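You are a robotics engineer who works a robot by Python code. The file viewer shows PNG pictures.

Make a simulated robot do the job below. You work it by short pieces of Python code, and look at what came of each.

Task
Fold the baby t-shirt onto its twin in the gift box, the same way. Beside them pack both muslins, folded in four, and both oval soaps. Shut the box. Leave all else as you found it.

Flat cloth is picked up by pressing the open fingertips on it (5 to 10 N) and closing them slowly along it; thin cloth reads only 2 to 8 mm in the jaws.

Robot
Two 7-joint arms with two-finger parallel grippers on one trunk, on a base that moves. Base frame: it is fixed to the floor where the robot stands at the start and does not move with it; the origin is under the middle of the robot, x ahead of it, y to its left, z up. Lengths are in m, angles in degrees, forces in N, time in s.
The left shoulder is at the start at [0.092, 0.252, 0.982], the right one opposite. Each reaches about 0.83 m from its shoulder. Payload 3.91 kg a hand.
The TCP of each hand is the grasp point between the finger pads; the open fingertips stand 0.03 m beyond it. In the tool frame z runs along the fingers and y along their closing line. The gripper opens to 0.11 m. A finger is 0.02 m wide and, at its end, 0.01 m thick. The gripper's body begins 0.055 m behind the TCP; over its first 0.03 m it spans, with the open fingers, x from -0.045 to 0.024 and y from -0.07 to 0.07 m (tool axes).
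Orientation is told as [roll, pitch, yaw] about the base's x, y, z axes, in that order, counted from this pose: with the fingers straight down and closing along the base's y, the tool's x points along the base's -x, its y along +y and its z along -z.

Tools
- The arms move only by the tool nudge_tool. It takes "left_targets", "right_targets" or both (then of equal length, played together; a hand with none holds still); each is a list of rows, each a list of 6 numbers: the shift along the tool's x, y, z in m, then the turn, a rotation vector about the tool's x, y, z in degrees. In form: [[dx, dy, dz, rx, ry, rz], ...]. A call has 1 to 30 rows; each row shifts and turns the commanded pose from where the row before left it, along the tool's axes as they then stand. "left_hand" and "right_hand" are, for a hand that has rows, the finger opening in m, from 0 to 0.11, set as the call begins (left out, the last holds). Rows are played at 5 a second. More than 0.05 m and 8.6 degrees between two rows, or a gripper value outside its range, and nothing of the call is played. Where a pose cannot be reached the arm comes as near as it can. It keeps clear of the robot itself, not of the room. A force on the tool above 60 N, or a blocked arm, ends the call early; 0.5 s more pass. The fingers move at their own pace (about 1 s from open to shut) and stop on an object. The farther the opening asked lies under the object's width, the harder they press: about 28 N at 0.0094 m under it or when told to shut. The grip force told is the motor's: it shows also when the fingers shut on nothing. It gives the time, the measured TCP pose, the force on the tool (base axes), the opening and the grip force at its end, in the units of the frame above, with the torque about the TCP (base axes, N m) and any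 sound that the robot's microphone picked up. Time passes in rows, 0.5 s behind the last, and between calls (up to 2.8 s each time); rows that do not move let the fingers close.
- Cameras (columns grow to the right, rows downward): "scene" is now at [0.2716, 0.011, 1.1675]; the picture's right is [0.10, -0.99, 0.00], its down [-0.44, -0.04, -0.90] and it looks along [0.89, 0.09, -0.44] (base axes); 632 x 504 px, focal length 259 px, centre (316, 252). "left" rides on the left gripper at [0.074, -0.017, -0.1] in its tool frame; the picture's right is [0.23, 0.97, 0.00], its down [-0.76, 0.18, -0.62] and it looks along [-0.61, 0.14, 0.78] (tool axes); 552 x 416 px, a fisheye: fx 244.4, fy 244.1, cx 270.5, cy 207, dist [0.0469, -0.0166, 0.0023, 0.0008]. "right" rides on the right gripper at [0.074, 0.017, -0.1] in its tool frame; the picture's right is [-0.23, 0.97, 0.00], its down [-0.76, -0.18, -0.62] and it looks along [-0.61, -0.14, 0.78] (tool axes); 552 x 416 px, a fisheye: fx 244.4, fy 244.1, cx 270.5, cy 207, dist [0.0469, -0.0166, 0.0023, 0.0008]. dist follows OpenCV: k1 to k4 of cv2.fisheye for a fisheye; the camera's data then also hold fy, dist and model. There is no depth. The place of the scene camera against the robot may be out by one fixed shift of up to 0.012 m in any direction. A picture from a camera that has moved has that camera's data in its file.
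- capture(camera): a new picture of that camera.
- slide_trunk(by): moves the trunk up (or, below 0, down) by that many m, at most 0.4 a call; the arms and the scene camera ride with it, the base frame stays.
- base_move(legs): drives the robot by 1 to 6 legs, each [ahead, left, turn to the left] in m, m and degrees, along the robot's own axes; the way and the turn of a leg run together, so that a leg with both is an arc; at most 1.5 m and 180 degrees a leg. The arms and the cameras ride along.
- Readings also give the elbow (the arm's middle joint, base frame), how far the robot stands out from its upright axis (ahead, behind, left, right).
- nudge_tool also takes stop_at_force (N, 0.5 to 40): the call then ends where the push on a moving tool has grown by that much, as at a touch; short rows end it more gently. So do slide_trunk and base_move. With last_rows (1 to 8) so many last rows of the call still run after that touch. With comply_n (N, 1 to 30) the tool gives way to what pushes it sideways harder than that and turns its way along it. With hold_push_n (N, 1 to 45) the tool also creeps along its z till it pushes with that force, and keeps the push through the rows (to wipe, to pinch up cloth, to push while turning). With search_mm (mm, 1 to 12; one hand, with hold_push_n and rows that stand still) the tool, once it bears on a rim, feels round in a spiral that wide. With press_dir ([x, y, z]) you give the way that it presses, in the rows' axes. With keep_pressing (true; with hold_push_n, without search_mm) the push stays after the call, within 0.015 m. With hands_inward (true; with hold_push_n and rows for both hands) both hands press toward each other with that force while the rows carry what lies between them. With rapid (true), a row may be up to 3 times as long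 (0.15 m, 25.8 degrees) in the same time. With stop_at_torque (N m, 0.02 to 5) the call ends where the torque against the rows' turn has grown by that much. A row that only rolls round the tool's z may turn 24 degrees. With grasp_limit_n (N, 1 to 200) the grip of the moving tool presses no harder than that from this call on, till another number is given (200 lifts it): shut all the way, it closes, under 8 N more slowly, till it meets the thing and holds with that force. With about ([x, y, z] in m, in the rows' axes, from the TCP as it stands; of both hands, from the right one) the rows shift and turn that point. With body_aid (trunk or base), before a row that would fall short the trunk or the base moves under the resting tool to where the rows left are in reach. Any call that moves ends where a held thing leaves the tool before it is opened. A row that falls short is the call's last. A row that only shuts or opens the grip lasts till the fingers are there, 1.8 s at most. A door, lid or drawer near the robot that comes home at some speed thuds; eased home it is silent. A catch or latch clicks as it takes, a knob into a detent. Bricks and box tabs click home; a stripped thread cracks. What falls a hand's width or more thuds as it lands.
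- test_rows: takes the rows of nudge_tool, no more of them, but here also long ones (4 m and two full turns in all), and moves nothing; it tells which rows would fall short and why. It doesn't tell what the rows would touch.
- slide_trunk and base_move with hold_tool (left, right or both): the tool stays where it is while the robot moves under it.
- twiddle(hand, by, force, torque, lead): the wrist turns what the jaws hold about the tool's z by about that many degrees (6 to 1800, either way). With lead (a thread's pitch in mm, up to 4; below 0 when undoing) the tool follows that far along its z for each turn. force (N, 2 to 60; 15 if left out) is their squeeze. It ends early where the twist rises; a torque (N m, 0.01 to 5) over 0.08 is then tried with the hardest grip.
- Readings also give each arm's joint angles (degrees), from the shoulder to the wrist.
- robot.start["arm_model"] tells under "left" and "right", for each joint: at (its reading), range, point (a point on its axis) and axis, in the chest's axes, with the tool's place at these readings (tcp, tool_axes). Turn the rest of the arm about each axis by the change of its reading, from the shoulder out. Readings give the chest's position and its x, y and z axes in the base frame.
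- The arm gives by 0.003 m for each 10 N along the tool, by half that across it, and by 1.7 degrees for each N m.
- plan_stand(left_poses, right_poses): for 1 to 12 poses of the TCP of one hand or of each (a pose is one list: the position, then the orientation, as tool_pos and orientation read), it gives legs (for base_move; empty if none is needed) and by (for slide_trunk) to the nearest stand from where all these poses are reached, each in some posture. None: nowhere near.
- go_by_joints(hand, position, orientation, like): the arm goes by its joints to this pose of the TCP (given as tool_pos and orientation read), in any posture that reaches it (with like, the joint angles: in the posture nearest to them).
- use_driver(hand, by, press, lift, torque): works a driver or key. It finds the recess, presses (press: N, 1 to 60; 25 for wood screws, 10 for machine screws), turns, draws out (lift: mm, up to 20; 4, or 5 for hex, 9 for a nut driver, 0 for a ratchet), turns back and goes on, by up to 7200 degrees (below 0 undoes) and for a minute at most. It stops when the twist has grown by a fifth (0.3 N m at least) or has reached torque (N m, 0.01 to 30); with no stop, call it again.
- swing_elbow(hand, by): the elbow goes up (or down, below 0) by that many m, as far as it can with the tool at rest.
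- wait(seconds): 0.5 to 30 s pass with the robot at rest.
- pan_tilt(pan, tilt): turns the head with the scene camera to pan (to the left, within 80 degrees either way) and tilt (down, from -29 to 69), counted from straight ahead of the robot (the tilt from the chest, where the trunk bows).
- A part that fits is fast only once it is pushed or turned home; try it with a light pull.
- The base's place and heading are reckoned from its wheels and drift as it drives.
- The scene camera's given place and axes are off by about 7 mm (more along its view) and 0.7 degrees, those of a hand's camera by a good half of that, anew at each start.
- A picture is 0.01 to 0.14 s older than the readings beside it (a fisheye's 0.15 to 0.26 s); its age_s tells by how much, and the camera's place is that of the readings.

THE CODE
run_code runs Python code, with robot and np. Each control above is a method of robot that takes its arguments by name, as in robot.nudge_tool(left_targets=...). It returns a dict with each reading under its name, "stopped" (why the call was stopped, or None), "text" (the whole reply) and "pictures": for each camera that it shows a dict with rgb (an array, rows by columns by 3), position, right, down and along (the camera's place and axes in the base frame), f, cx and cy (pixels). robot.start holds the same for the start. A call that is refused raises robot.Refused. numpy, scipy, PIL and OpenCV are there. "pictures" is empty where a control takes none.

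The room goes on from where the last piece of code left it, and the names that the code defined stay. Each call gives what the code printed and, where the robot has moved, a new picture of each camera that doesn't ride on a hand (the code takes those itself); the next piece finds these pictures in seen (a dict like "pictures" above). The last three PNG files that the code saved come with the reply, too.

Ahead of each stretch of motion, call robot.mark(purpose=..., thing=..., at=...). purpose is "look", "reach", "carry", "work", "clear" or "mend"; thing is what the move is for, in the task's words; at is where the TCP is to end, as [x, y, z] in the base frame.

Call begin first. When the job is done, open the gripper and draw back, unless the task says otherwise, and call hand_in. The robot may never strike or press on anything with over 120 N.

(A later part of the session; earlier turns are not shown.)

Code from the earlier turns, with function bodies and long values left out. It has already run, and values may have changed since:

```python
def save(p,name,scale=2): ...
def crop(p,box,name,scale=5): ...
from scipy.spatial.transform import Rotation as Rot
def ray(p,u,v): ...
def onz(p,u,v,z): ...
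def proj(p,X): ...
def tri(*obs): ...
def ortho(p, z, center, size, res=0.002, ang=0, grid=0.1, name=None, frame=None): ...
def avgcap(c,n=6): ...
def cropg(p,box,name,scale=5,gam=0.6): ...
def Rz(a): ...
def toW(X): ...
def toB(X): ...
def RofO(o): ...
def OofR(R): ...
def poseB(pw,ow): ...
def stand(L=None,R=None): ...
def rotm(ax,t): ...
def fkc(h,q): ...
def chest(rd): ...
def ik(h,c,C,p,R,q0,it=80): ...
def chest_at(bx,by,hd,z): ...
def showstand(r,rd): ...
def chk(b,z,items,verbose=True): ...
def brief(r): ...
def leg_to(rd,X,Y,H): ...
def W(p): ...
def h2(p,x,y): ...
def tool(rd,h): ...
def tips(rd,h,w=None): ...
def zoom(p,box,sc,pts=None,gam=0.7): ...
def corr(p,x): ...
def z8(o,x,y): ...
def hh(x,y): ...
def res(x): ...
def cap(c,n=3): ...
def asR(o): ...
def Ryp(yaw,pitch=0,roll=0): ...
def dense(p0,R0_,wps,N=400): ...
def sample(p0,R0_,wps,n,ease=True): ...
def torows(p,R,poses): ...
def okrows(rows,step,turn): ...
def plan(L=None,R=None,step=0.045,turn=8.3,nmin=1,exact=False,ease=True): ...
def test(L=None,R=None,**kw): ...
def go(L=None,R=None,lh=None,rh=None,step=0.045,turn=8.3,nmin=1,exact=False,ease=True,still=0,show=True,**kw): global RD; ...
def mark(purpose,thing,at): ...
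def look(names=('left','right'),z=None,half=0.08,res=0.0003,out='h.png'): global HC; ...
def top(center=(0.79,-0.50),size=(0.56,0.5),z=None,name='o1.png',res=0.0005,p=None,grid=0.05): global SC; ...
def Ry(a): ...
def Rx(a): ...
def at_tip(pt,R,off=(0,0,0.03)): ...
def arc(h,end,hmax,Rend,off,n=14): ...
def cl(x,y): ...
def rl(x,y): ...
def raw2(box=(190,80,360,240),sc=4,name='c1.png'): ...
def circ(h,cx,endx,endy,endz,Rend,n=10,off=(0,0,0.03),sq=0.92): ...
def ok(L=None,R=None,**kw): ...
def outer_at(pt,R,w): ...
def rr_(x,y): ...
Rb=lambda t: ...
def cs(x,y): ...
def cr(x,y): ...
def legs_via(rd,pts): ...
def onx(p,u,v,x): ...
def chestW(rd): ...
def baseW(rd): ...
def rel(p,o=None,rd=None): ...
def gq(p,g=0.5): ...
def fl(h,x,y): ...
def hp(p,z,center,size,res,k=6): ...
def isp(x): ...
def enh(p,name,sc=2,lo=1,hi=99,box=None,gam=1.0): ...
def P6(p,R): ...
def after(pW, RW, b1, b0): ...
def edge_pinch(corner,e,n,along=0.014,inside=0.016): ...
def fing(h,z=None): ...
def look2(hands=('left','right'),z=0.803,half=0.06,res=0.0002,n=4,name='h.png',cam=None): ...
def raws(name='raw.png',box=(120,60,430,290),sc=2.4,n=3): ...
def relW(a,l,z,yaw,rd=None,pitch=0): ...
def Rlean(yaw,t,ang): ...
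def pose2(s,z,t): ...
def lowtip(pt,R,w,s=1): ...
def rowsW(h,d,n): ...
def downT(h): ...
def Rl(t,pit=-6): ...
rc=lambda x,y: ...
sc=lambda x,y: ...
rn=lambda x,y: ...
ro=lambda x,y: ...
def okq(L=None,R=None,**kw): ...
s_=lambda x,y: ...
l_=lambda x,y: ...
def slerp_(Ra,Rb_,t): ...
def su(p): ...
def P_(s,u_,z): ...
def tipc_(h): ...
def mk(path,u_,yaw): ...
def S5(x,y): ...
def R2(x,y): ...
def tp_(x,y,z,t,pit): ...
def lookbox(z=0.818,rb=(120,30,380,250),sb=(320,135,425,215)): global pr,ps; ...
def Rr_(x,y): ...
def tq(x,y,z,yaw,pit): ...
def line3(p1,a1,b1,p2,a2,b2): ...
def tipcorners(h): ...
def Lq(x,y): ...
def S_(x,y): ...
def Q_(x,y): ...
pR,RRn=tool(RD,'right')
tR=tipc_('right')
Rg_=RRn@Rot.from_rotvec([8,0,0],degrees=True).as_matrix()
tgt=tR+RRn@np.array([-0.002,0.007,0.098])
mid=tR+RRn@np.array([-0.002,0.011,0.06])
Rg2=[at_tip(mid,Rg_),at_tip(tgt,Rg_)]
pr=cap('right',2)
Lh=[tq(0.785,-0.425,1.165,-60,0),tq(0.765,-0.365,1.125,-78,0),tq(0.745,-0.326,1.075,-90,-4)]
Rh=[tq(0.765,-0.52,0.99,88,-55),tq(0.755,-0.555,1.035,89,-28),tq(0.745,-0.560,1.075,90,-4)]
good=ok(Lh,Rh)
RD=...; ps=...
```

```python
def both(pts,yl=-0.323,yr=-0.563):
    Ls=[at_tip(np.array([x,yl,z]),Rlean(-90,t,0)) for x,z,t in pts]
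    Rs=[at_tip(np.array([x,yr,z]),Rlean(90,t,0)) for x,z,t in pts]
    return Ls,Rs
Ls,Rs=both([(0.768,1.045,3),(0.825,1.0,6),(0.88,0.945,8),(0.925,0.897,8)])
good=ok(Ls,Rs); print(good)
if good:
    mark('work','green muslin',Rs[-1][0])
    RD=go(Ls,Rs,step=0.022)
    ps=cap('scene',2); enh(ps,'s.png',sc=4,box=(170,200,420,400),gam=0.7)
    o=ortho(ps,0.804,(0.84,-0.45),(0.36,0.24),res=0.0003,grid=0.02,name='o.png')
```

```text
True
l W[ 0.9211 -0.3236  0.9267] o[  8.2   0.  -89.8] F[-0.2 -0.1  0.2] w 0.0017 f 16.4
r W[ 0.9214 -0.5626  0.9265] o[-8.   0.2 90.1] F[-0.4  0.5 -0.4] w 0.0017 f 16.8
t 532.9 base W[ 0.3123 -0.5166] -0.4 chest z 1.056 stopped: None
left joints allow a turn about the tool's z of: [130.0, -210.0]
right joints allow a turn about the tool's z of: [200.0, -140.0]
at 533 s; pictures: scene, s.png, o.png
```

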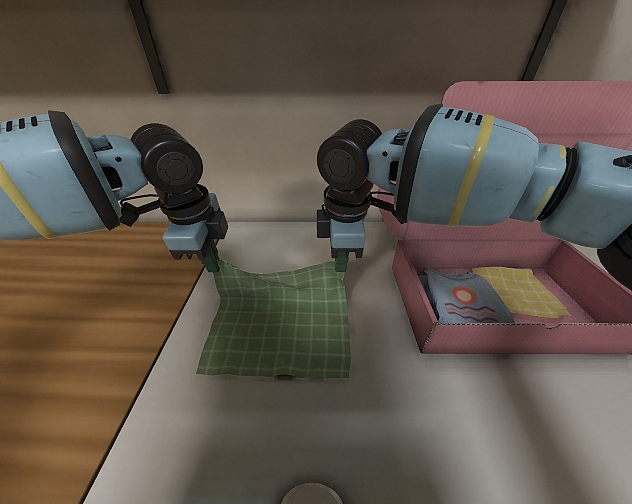

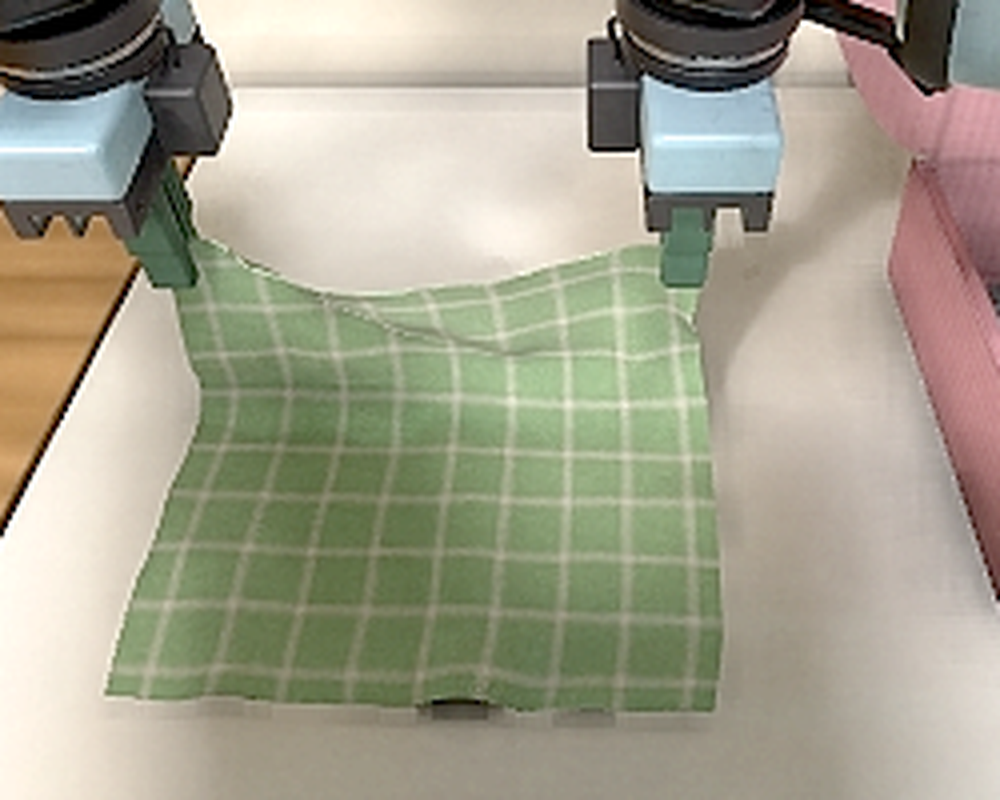

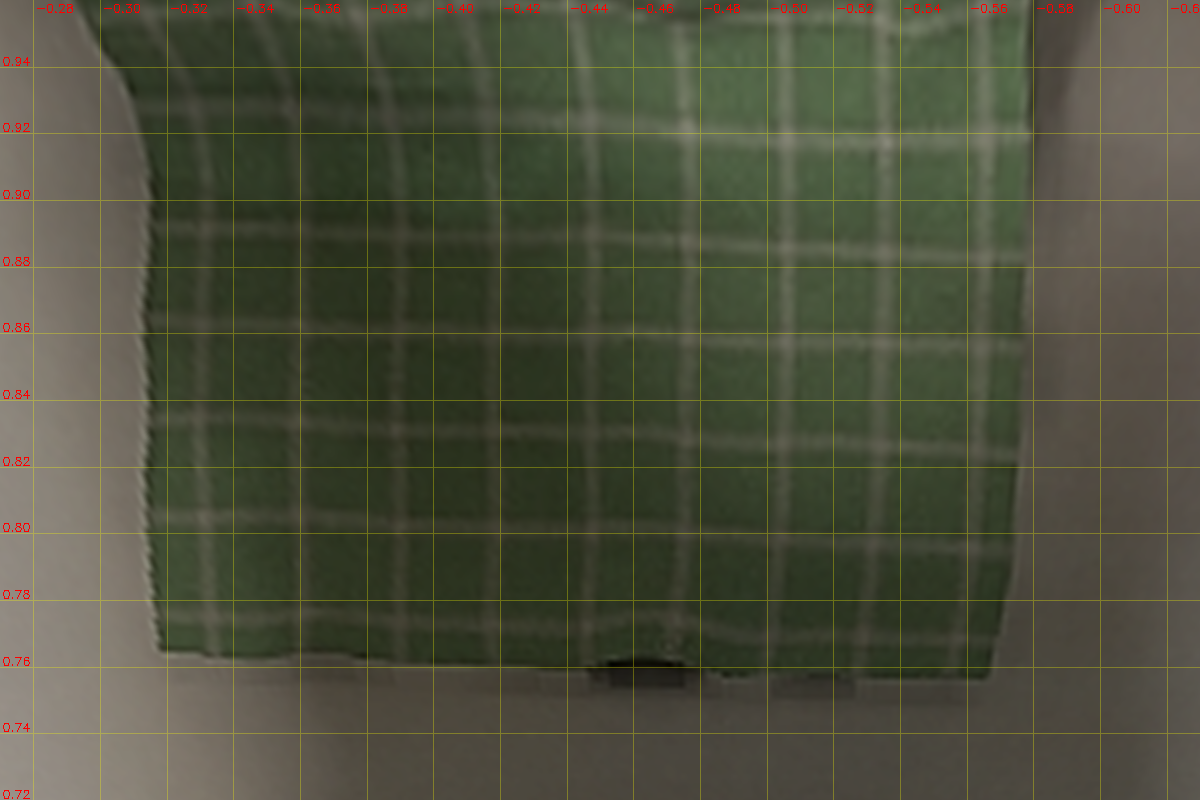

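```python
cA=np.array([0.764,-0.314]); cB=np.array([0.756,-0.574])
uu=(cB-cA)/np.linalg.norm(cB-cA); vv=np.array([-uu[1],uu[0]]); ang=np.degrees(np.arctan2(vv[1],vv[0])); print(ang)
uL,uR=0.0075,0.2475
pathL=[(0.135,0.093,10),(0.095,0.086,12),(0.058,0.060,12),(0.040,0.038,12)]
pathR=[(0.138,0.095,10),(0.094,0.087,12),(0.056,0.061,12),(0.038,0.038,12)]
LL=mk(pathL,uL,-90); RR=mk(pathR,uR,90)
good=ok(LL,RR); print(good)
if good:
    mark('work','green muslin',RR[-1][0])
    RD=go(LL,RR,step=0.018)
    ps=cap('scene',2); enh(ps,'s.png',sc=4.5,box=(150,240,400,400),gam=0.7)
    look2(('left','right'),z=0.804,half=0.1,res=0.0003)
```

```text
-1.7623910236605145
True
l W[ 0.7978 -0.3223  0.8708] o[ 11.7  -0.1 -91.9] F[-0.   0.3  0. ] w 0.0017 f 16.8
r W[ 0.7878 -0.5619  0.87  ] o[-11.8  -0.4  88.1] F[-0.6 -0.2 -0.1] w 0.0017 f 16.9
t 535.7 base W[ 0.3123 -0.5166] -0.4 chest z 1.056 stopped: None
left joints allow a turn about the tool's z of: [150.0, -190.0]
right joints allow a turn about the tool's z of: [170.0, -170.0]
at 536 s; pictures: scene, s.png, h.png
```

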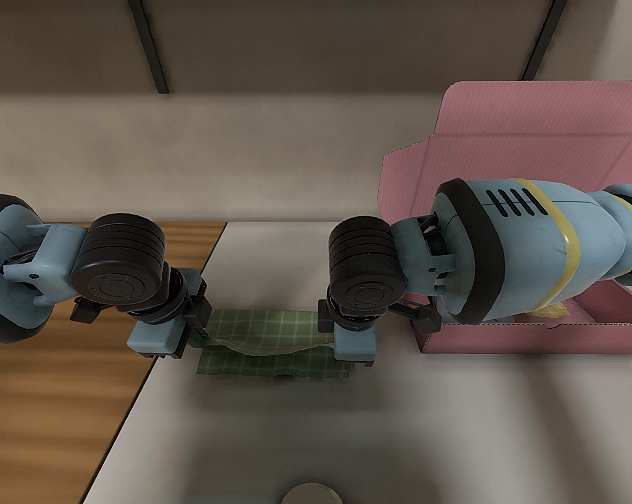

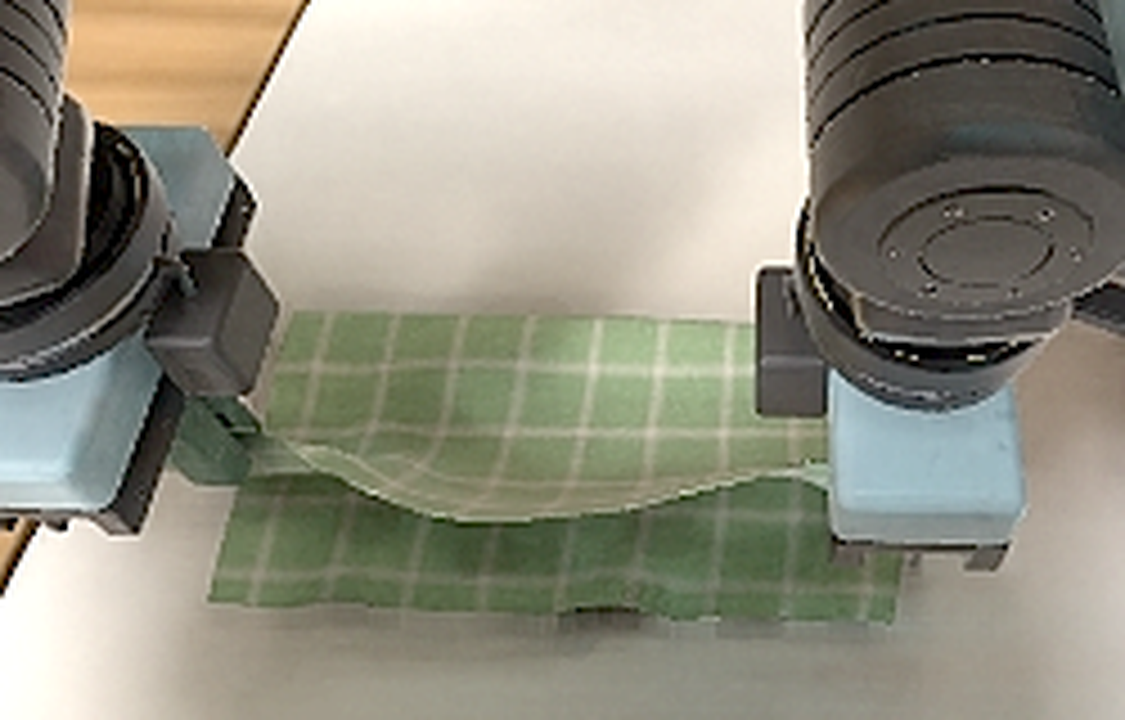

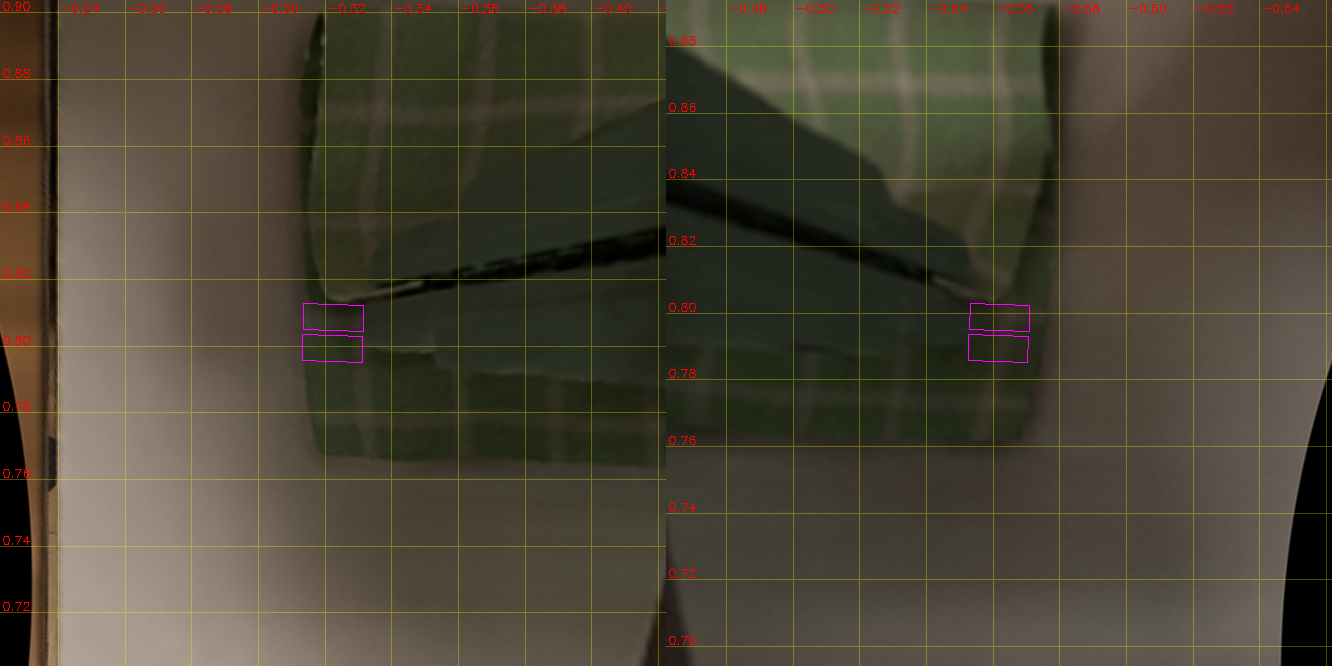

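```python
cA=np.array([0.767,-0.314]); cB=np.array([0.762,-0.574])
uu=(cB-cA)/np.linalg.norm(cB-cA); vv=np.array([-uu[1],uu[0]]); ang=np.degrees(np.arctan2(vv[1],vv[0])); print(ang)
LL=mk([(0.029,0.024,12),(0.024,0.012,12)],uL,-90); RR=mk([(0.026,0.024,12),(0.021,0.012,12)],uR,90)
LL3=mk([(0.022,0.011,12),(0.0,0.011,12),(-0.014,0.014,9),(-0.018,0.035,4),(-0.008,0.06,0)],uL,-90)
RR3=mk([(0.019,0.011,12),(0.0,0.011,12),(-0.014,0.014,9),(-0.018,0.035,4),(-0.008,0.06,0)],uR,90)
good=ok(LL+LL3,RR+RR3); print(good)
if good:
    mark('work','green muslin',RR[-1][0])
    RD=go(LL,RR,step=0.012,show=False)
    mark('clear','green muslin',RR3[-1][0])
    RD=go(LL3,RR3,lh=0.016,rh=0.016,step=0.012)
    ps=cap('scene',2); enh(ps,'s.png',sc=4.5,box=(150,240,400,400),gam=0.7)
    look2(('left','right'),z=0.805,half=0.13,res=0.0004)
```

```text
-1.101706115206376
True
l W[ 0.7588 -0.3219  0.8936] o[  0.2   0.  -90.9] F[-0.1  0.1 -0.3] w 0.0158 f 0.0
r W[ 0.7542 -0.5612  0.8928] o[ 0.3  0.  89.1] F[-0.7  0.4 -0.5] w 0.0158 f 0.0
t 539.3 base W[ 0.3122 -0.5166] -0.4 chest z 1.057 stopped: None
left joints allow a turn about the tool's z of: [150.0, -190.0]
right joints allow a turn about the tool's z of: [190.0, -170.0]
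at 539 s; pictures: scene, s.png, h.png
```

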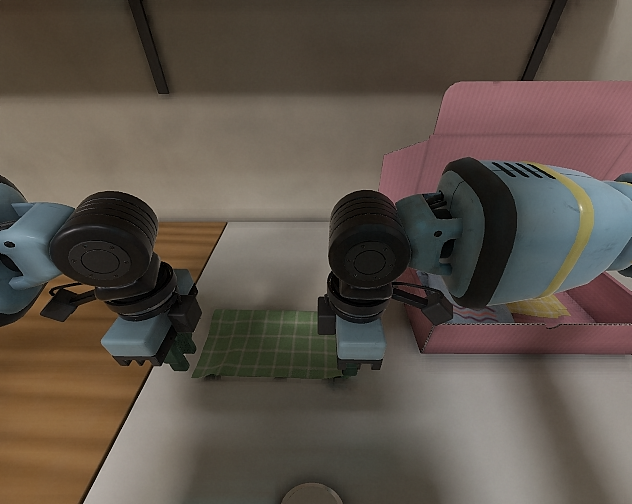

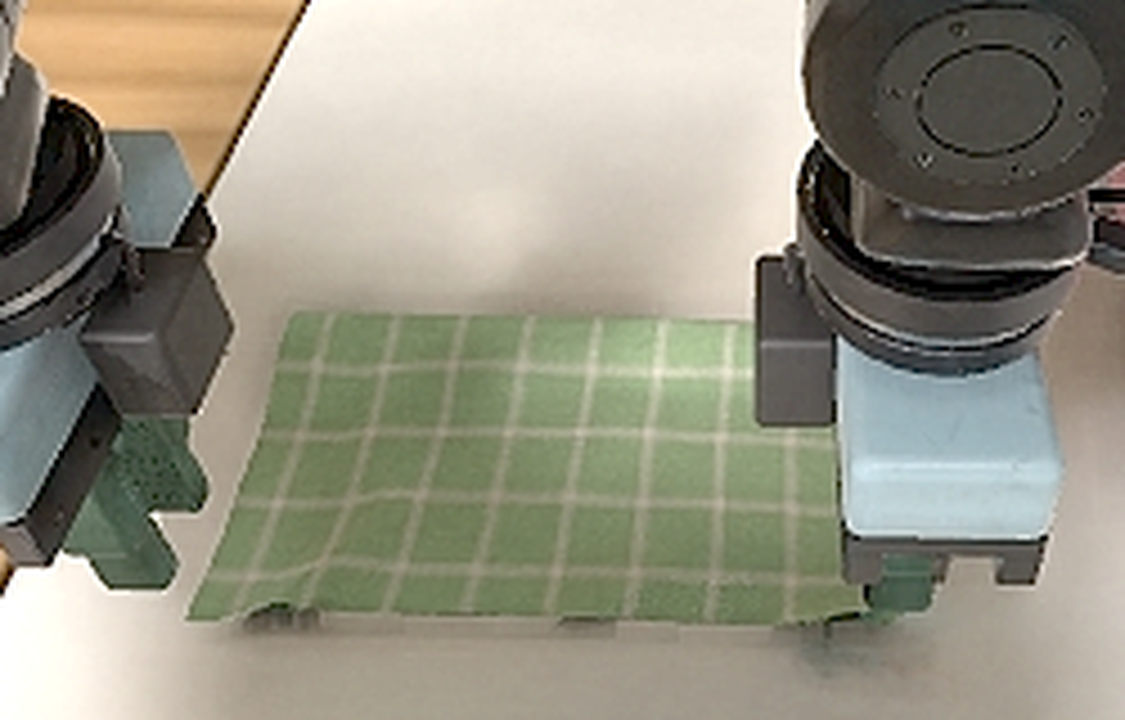

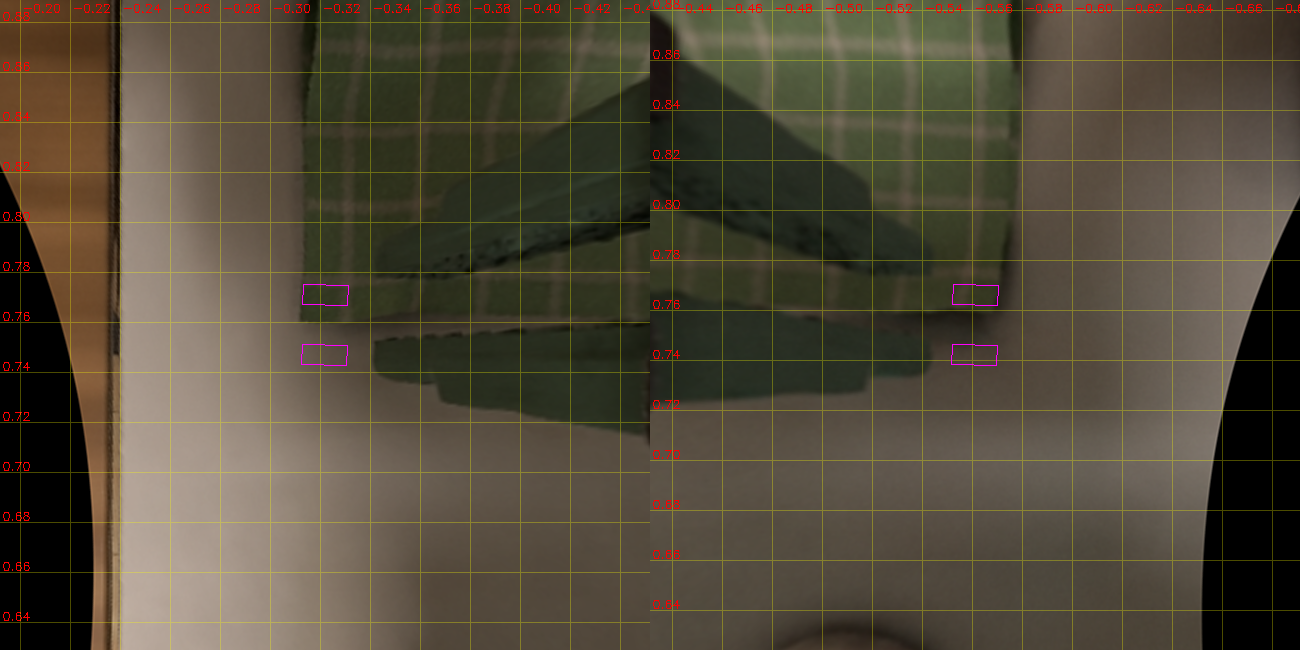

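```python
Rm=Ryp(ang)
RRa=[(np.array(P_(0.035,0.19,0.90)),Ryp(ang+45)),(np.array(P_(0.066,0.131,0.872)),Rm),(np.array(P_(0.066,0.131,0.846)),Rm)]
Rlf=Rlean(-90,0,ang)
LLa=[(np.array([0.755,-0.305,0.915]),Rlf),(np.array([0.755,-0.29,0.935]),Rlf),(np.array([0.755,-0.28,0.945]),Rlf)]
good=ok(LLa,RRa); print(good)
if good:
    mark('reach','green muslin',RRa[-1][0])
    RD=go(LLa,RRa,rh=0.072,step=0.03)
    pr=cap('right',3); enh(pr,'r.png',sc=2.2,gam=0.8)
    look2(('right',),z=0.806,half=0.15,res=0.0003)
```

```text
True
l W[ 0.7555 -0.2796  0.9447] o[ -0.2  -0.1 -91. ] F[-0.1 -0.3 -0.1] w 0.0158 f 0.1
r W[ 0.8306 -0.4464  0.8454] o[-0.4  0.1 -1. ] F[-0.9  0.  -0.1] w 0.0724 f 0.0
t 542.7 base W[ 0.3123 -0.5166] -0.4 chest z 1.056 stopped: None
left joints allow a turn about the tool's z of: [140.0, -200.0]
right joints allow a turn about the tool's z of: [100.0, -240.0]
at 543 s; pictures: scene, r.png, h.png
```

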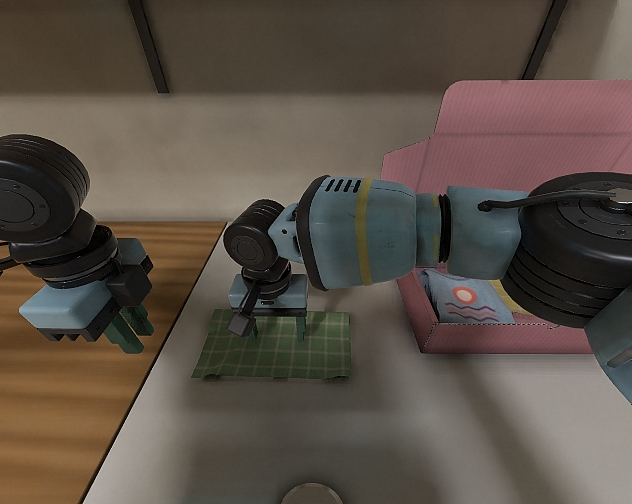

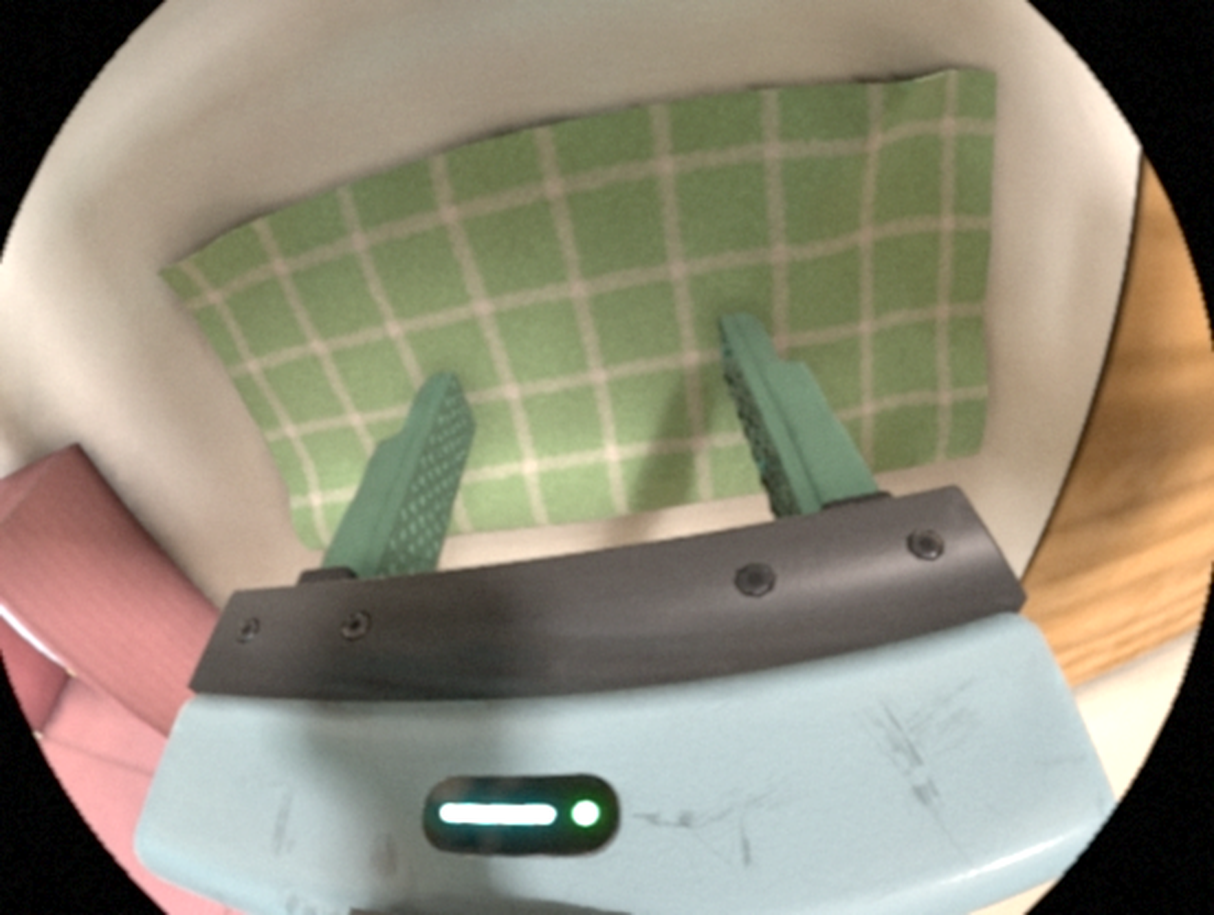

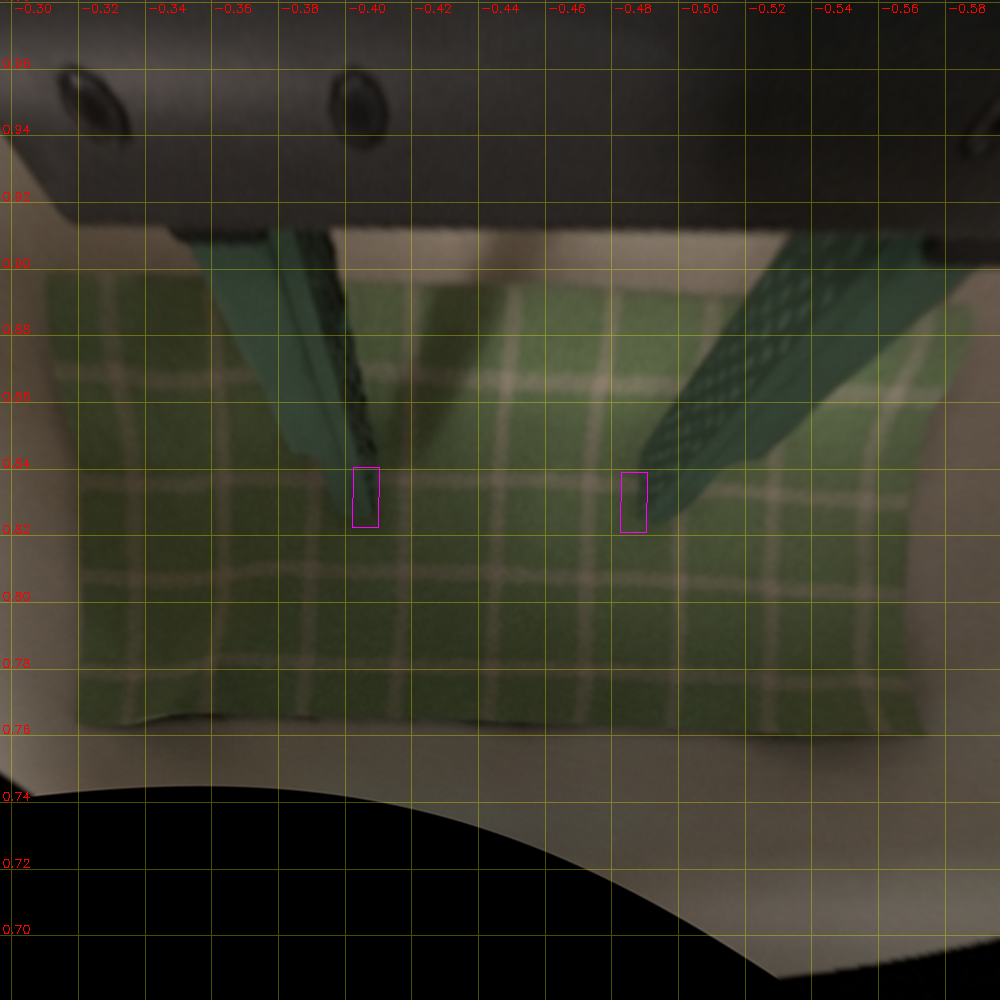

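```python
mark('reach','green muslin',np.array([0.8306,-0.4464,0.833]))
RD=robot.nudge_tool(right_targets=[[0,0,0.005,0,0,0],[0,0,0.003,0,0,0]]+[[0]*6]*4,hold_push_n=4); brief(RD)
mark('work','green muslin',np.array([0.8306,-0.4464,0.833]))
RD=robot.nudge_tool(right_targets=[[0]*6]*3,right_hand=0.045,hold_push_n=4); brief(RD)
pr=cap('right',3); enh(pr,'r.png',sc=2.2,gam=0.8)
ps=cap('scene',3); enh(ps,'s.png',sc=6,box=(180,290,370,395),gam=0.7)
```

```text
l W[ 0.755  -0.2799  0.9447] o[ -0.2  -0.1 -91. ] F[ 0.1 -0.4 -0.1] w 0.0158 f 0.0
r W[ 0.8305 -0.447   0.8324] o[-0.2 -0.1 -0.9] F[-0.5 -0.3  4.2] w 0.0724 f 0.0
t 544.1 base W[ 0.3122 -0.5166] -0.4 chest z 1.056 stopped: None
right joints allow a turn about the tool's z of: [100.0, -240.0]
l W[ 0.7551 -0.2798  0.9446] o[ -0.2  -0.1 -91. ] F[-0.  -0.4  0. ] w 0.0158 f 0.1
r W[ 0.8307 -0.4466  0.8324] o[-0.1 -0.3 -1. ] F[-0.5 -0.4  3.7] w 0.0450 f 0.3
t 545.7 base W[ 0.3123 -0.5166] -0.4 chest z 1.056 stopped: None
right joints allow a turn about the tool's z of: [100.0, -240.0]
at 546 s; pictures: scene, r.png, s.png
```

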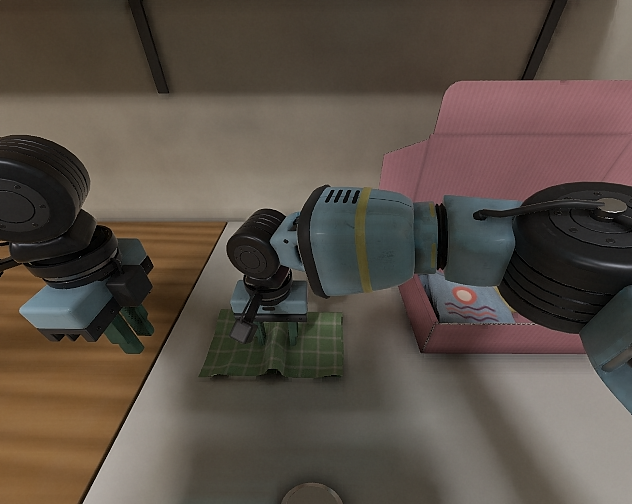

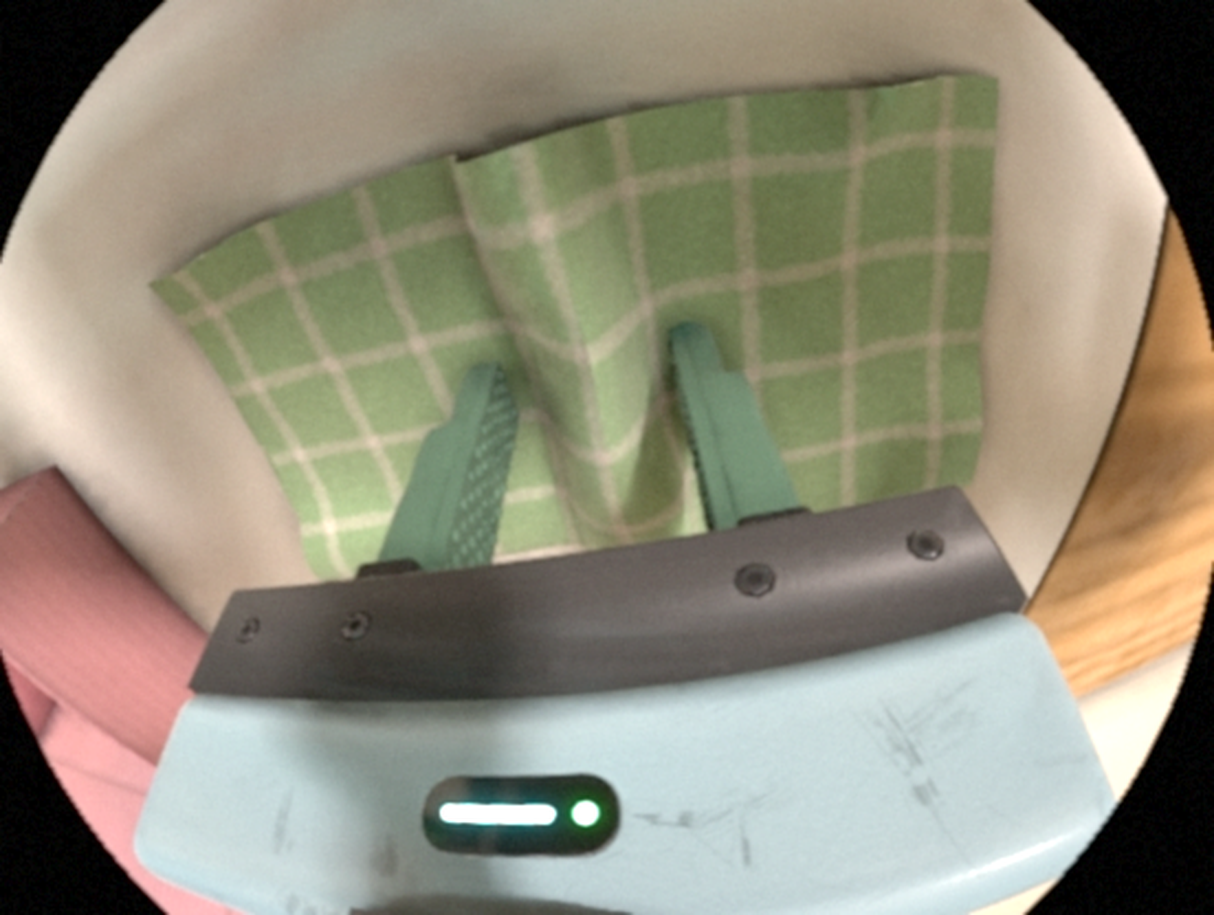

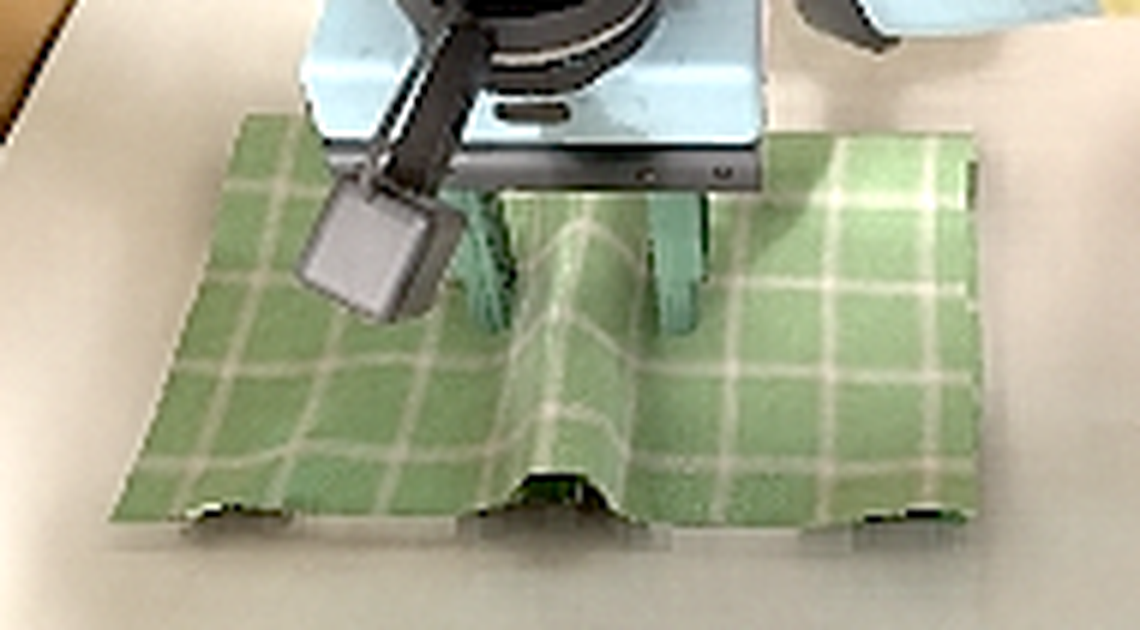

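```python
RD=robot.nudge_tool(right_targets=[[0,0,-0.004,0,0,0]]); brief(RD)
RD=robot.nudge_tool(right_targets=[[0]*6]*6,right_hand=0.0,grasp_limit_n=25); brief(RD)
pr=cap('right',3); enh(pr,'r.png',sc=2.2,gam=0.8)
ps=cap('scene',3); enh(ps,'s.png',sc=6,box=(180,290,370,395),gam=0.7)
```

```text
l W[ 0.7555 -0.2796  0.9444] o[ -0.2  -0.1 -91. ] F[-0.  -0.2 -0.1] w 0.0158 f 0.0
r W[ 0.8308 -0.4464  0.8341] o[-0.1 -0.2 -0.9] F[-0.5  0.4 -0.5] w 0.0450 f 0.1
t 546.2 base W[ 0.3123 -0.5166] -0.4 chest z 1.056 stopped: None
right joints allow a turn about the tool's z of: [100.0, -240.0]
l W[ 0.7554 -0.2797  0.9445] o[ -0.2  -0.1 -91. ] F[-0.1 -0.4 -0.1] w 0.0158 f 0.1
r W[ 0.8307 -0.4463  0.8345] o[-0.1 -0.2 -0.9] F[-0.4  0.3 -0.4] w 0.0025 f 27.9
t 548.9 base W[ 0.3123 -0.5166] -0.4 chest z 1.056 stopped: None
right joints allow a turn about the tool's z of: [100.0, -240.0]
at 549 s; pictures: scene, r.png, s.png
```

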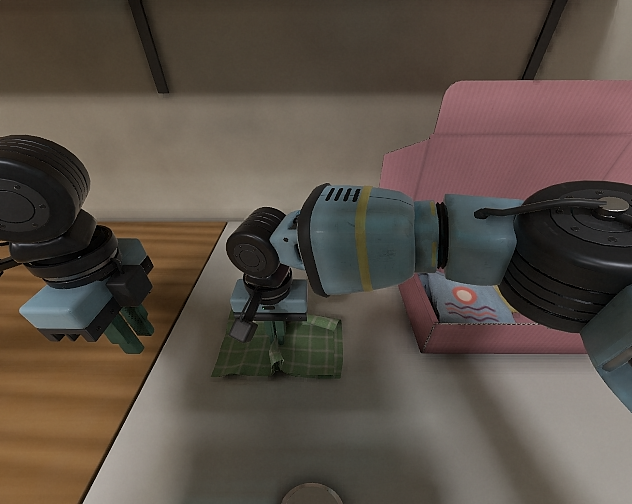

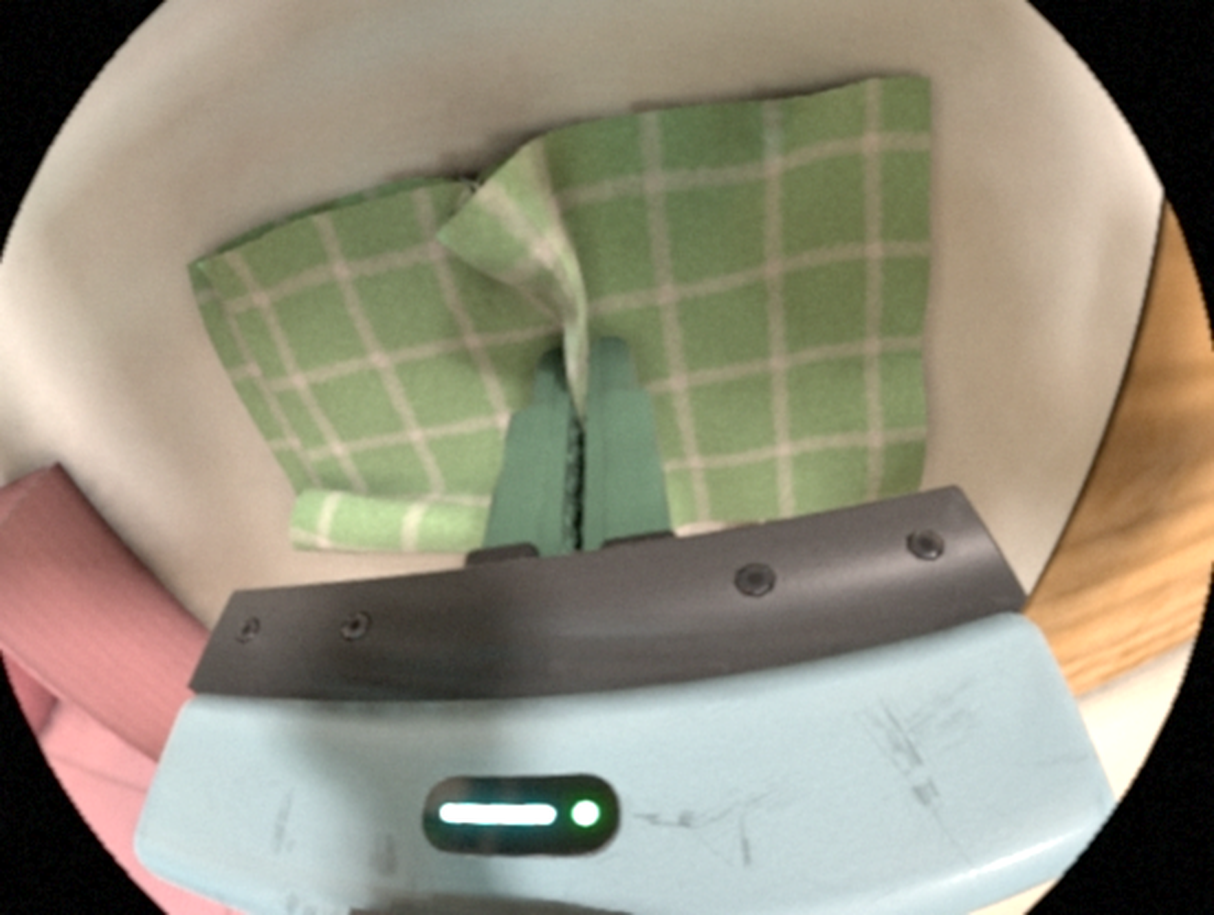

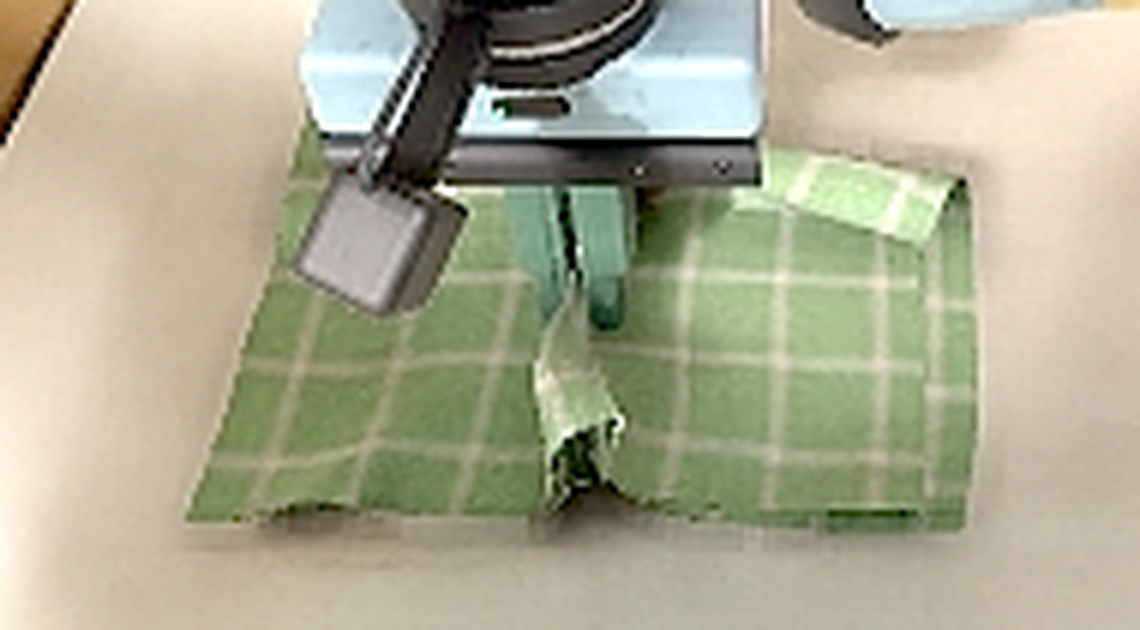

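```python
o=ortho(ps,0.805,(0.83,-0.447),(0.3,0.18),res=0.00025,grid=0.02,name='o.png')
look2(('right',),z=0.806,half=0.135,res=0.00025)
for k,X in tipcorners('right').items():
    if k[1]==1: print(k,X,np.round((np.array(proj(ps,X))-[180,290])*6))
```

```text
(-1, 1, 0) [ 0.8218 -0.4475  0.8045] [592. 308.]
(-1, 1, 0.008) [ 0.8217 -0.4555  0.8045] [618. 308.]
(1, 1, 0) [ 0.8218 -0.445   0.8045] [583. 308.]
(1, 1, 0.008) [ 0.822  -0.437   0.8045] [557. 308.]
at 549 s; pictures: o.png, h.png
```

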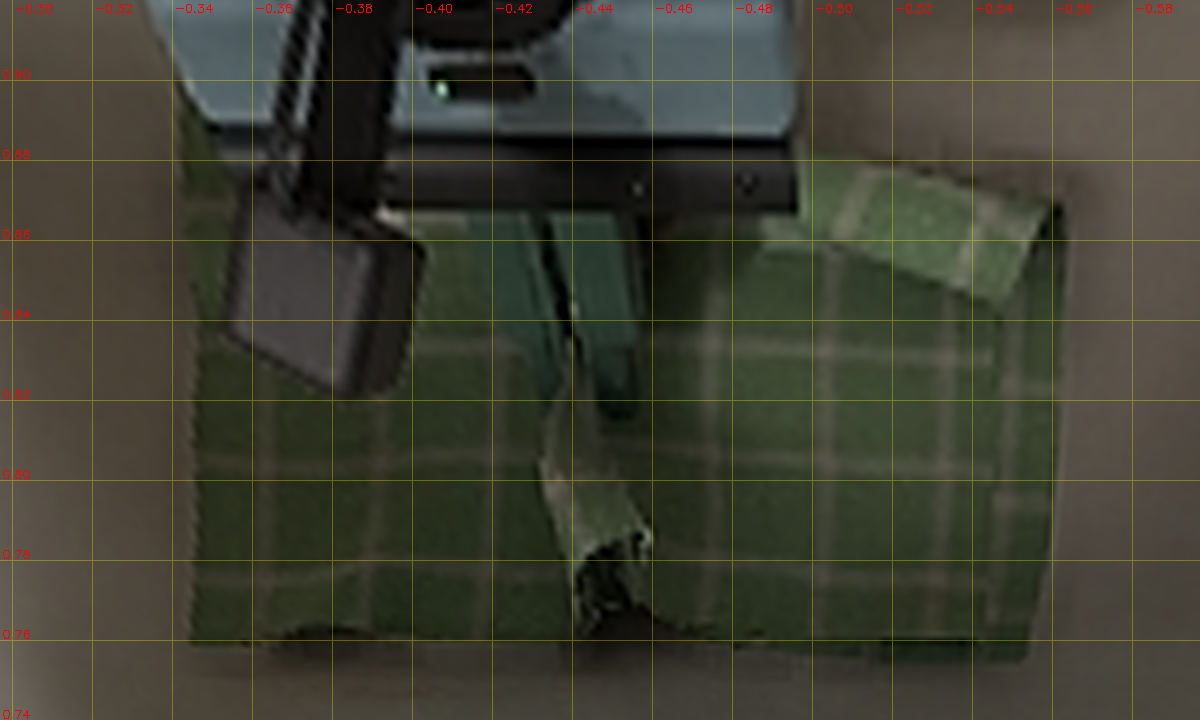

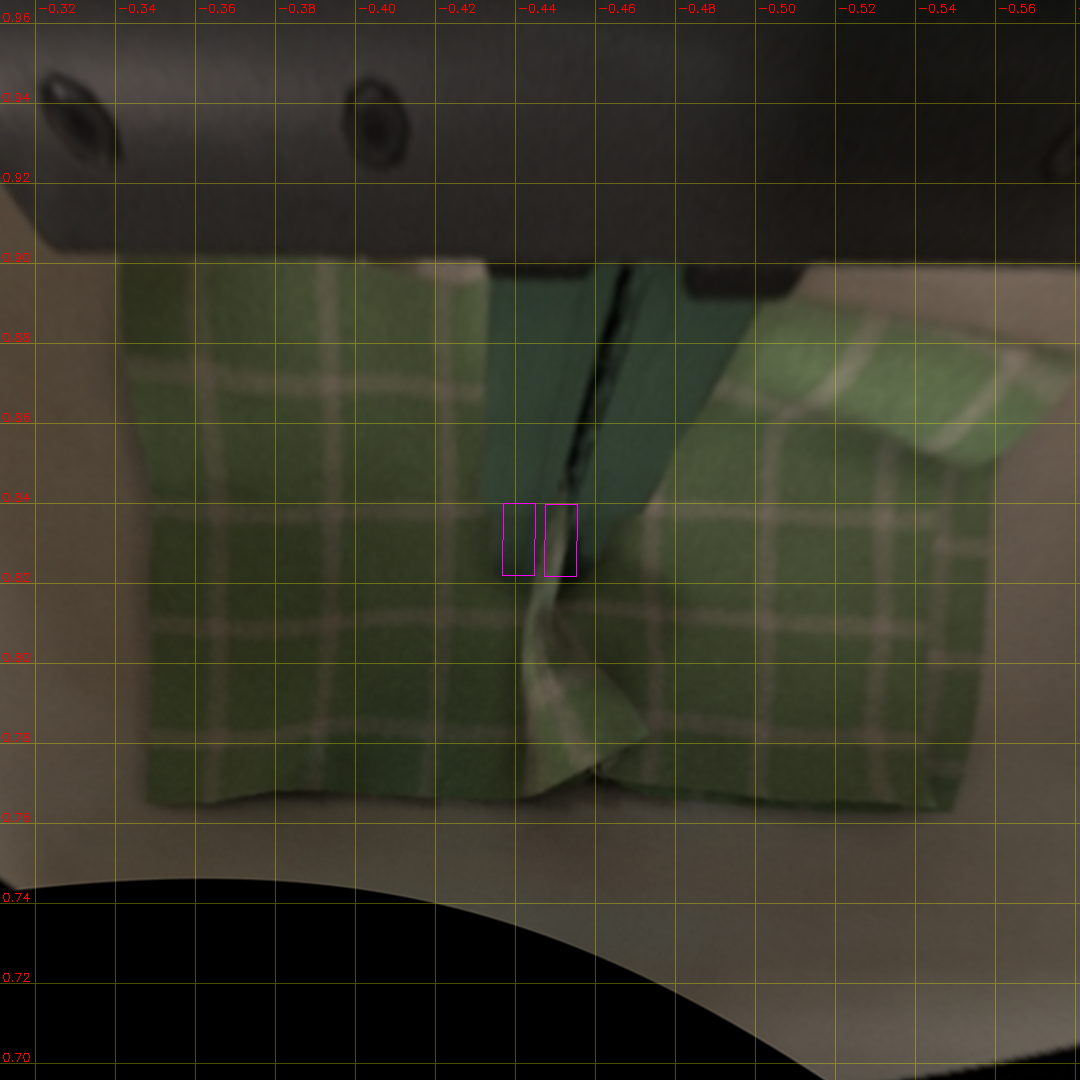

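```python
pR,_=tool(RD,'right')
RRb=[(pR+np.array([0,0,0.04]),Rm),(pR+np.array([0,0,0.09]),Rm),(pR+np.array([0,-0.005,0.14]),Rm)]
print(ok(None,RRb))
mark('work','green muslin',RRb[-1][0])
RD=go(None,RRb,step=0.016)
pr=cap('right',3); enh(pr,'r.png',sc=4,box=(150,10,420,260),gam=0.8)
ps=cap('scene',3); enh(ps,'s.png',sc=7,box=(205,240,345,390),gam=0.7)
```

```text
True
l W[ 0.7553 -0.2798  0.9445] o[ -0.2  -0.1 -91. ] F[-0.2 -0.4  0. ] w 0.0158 f 0.1
r W[ 0.8296 -0.451   0.9741] o[-0.   0.1 -1.3] F[-0.4  0.3 -0.6] w 0.0025 f 28.2
t 551.7 base W[ 0.3123 -0.5166] -0.4 chest z 1.056 stopped: None
right joints allow a turn about the tool's z of: [110.0, -240.0]
at 553 s; pictures: scene, r.png, s.png
```

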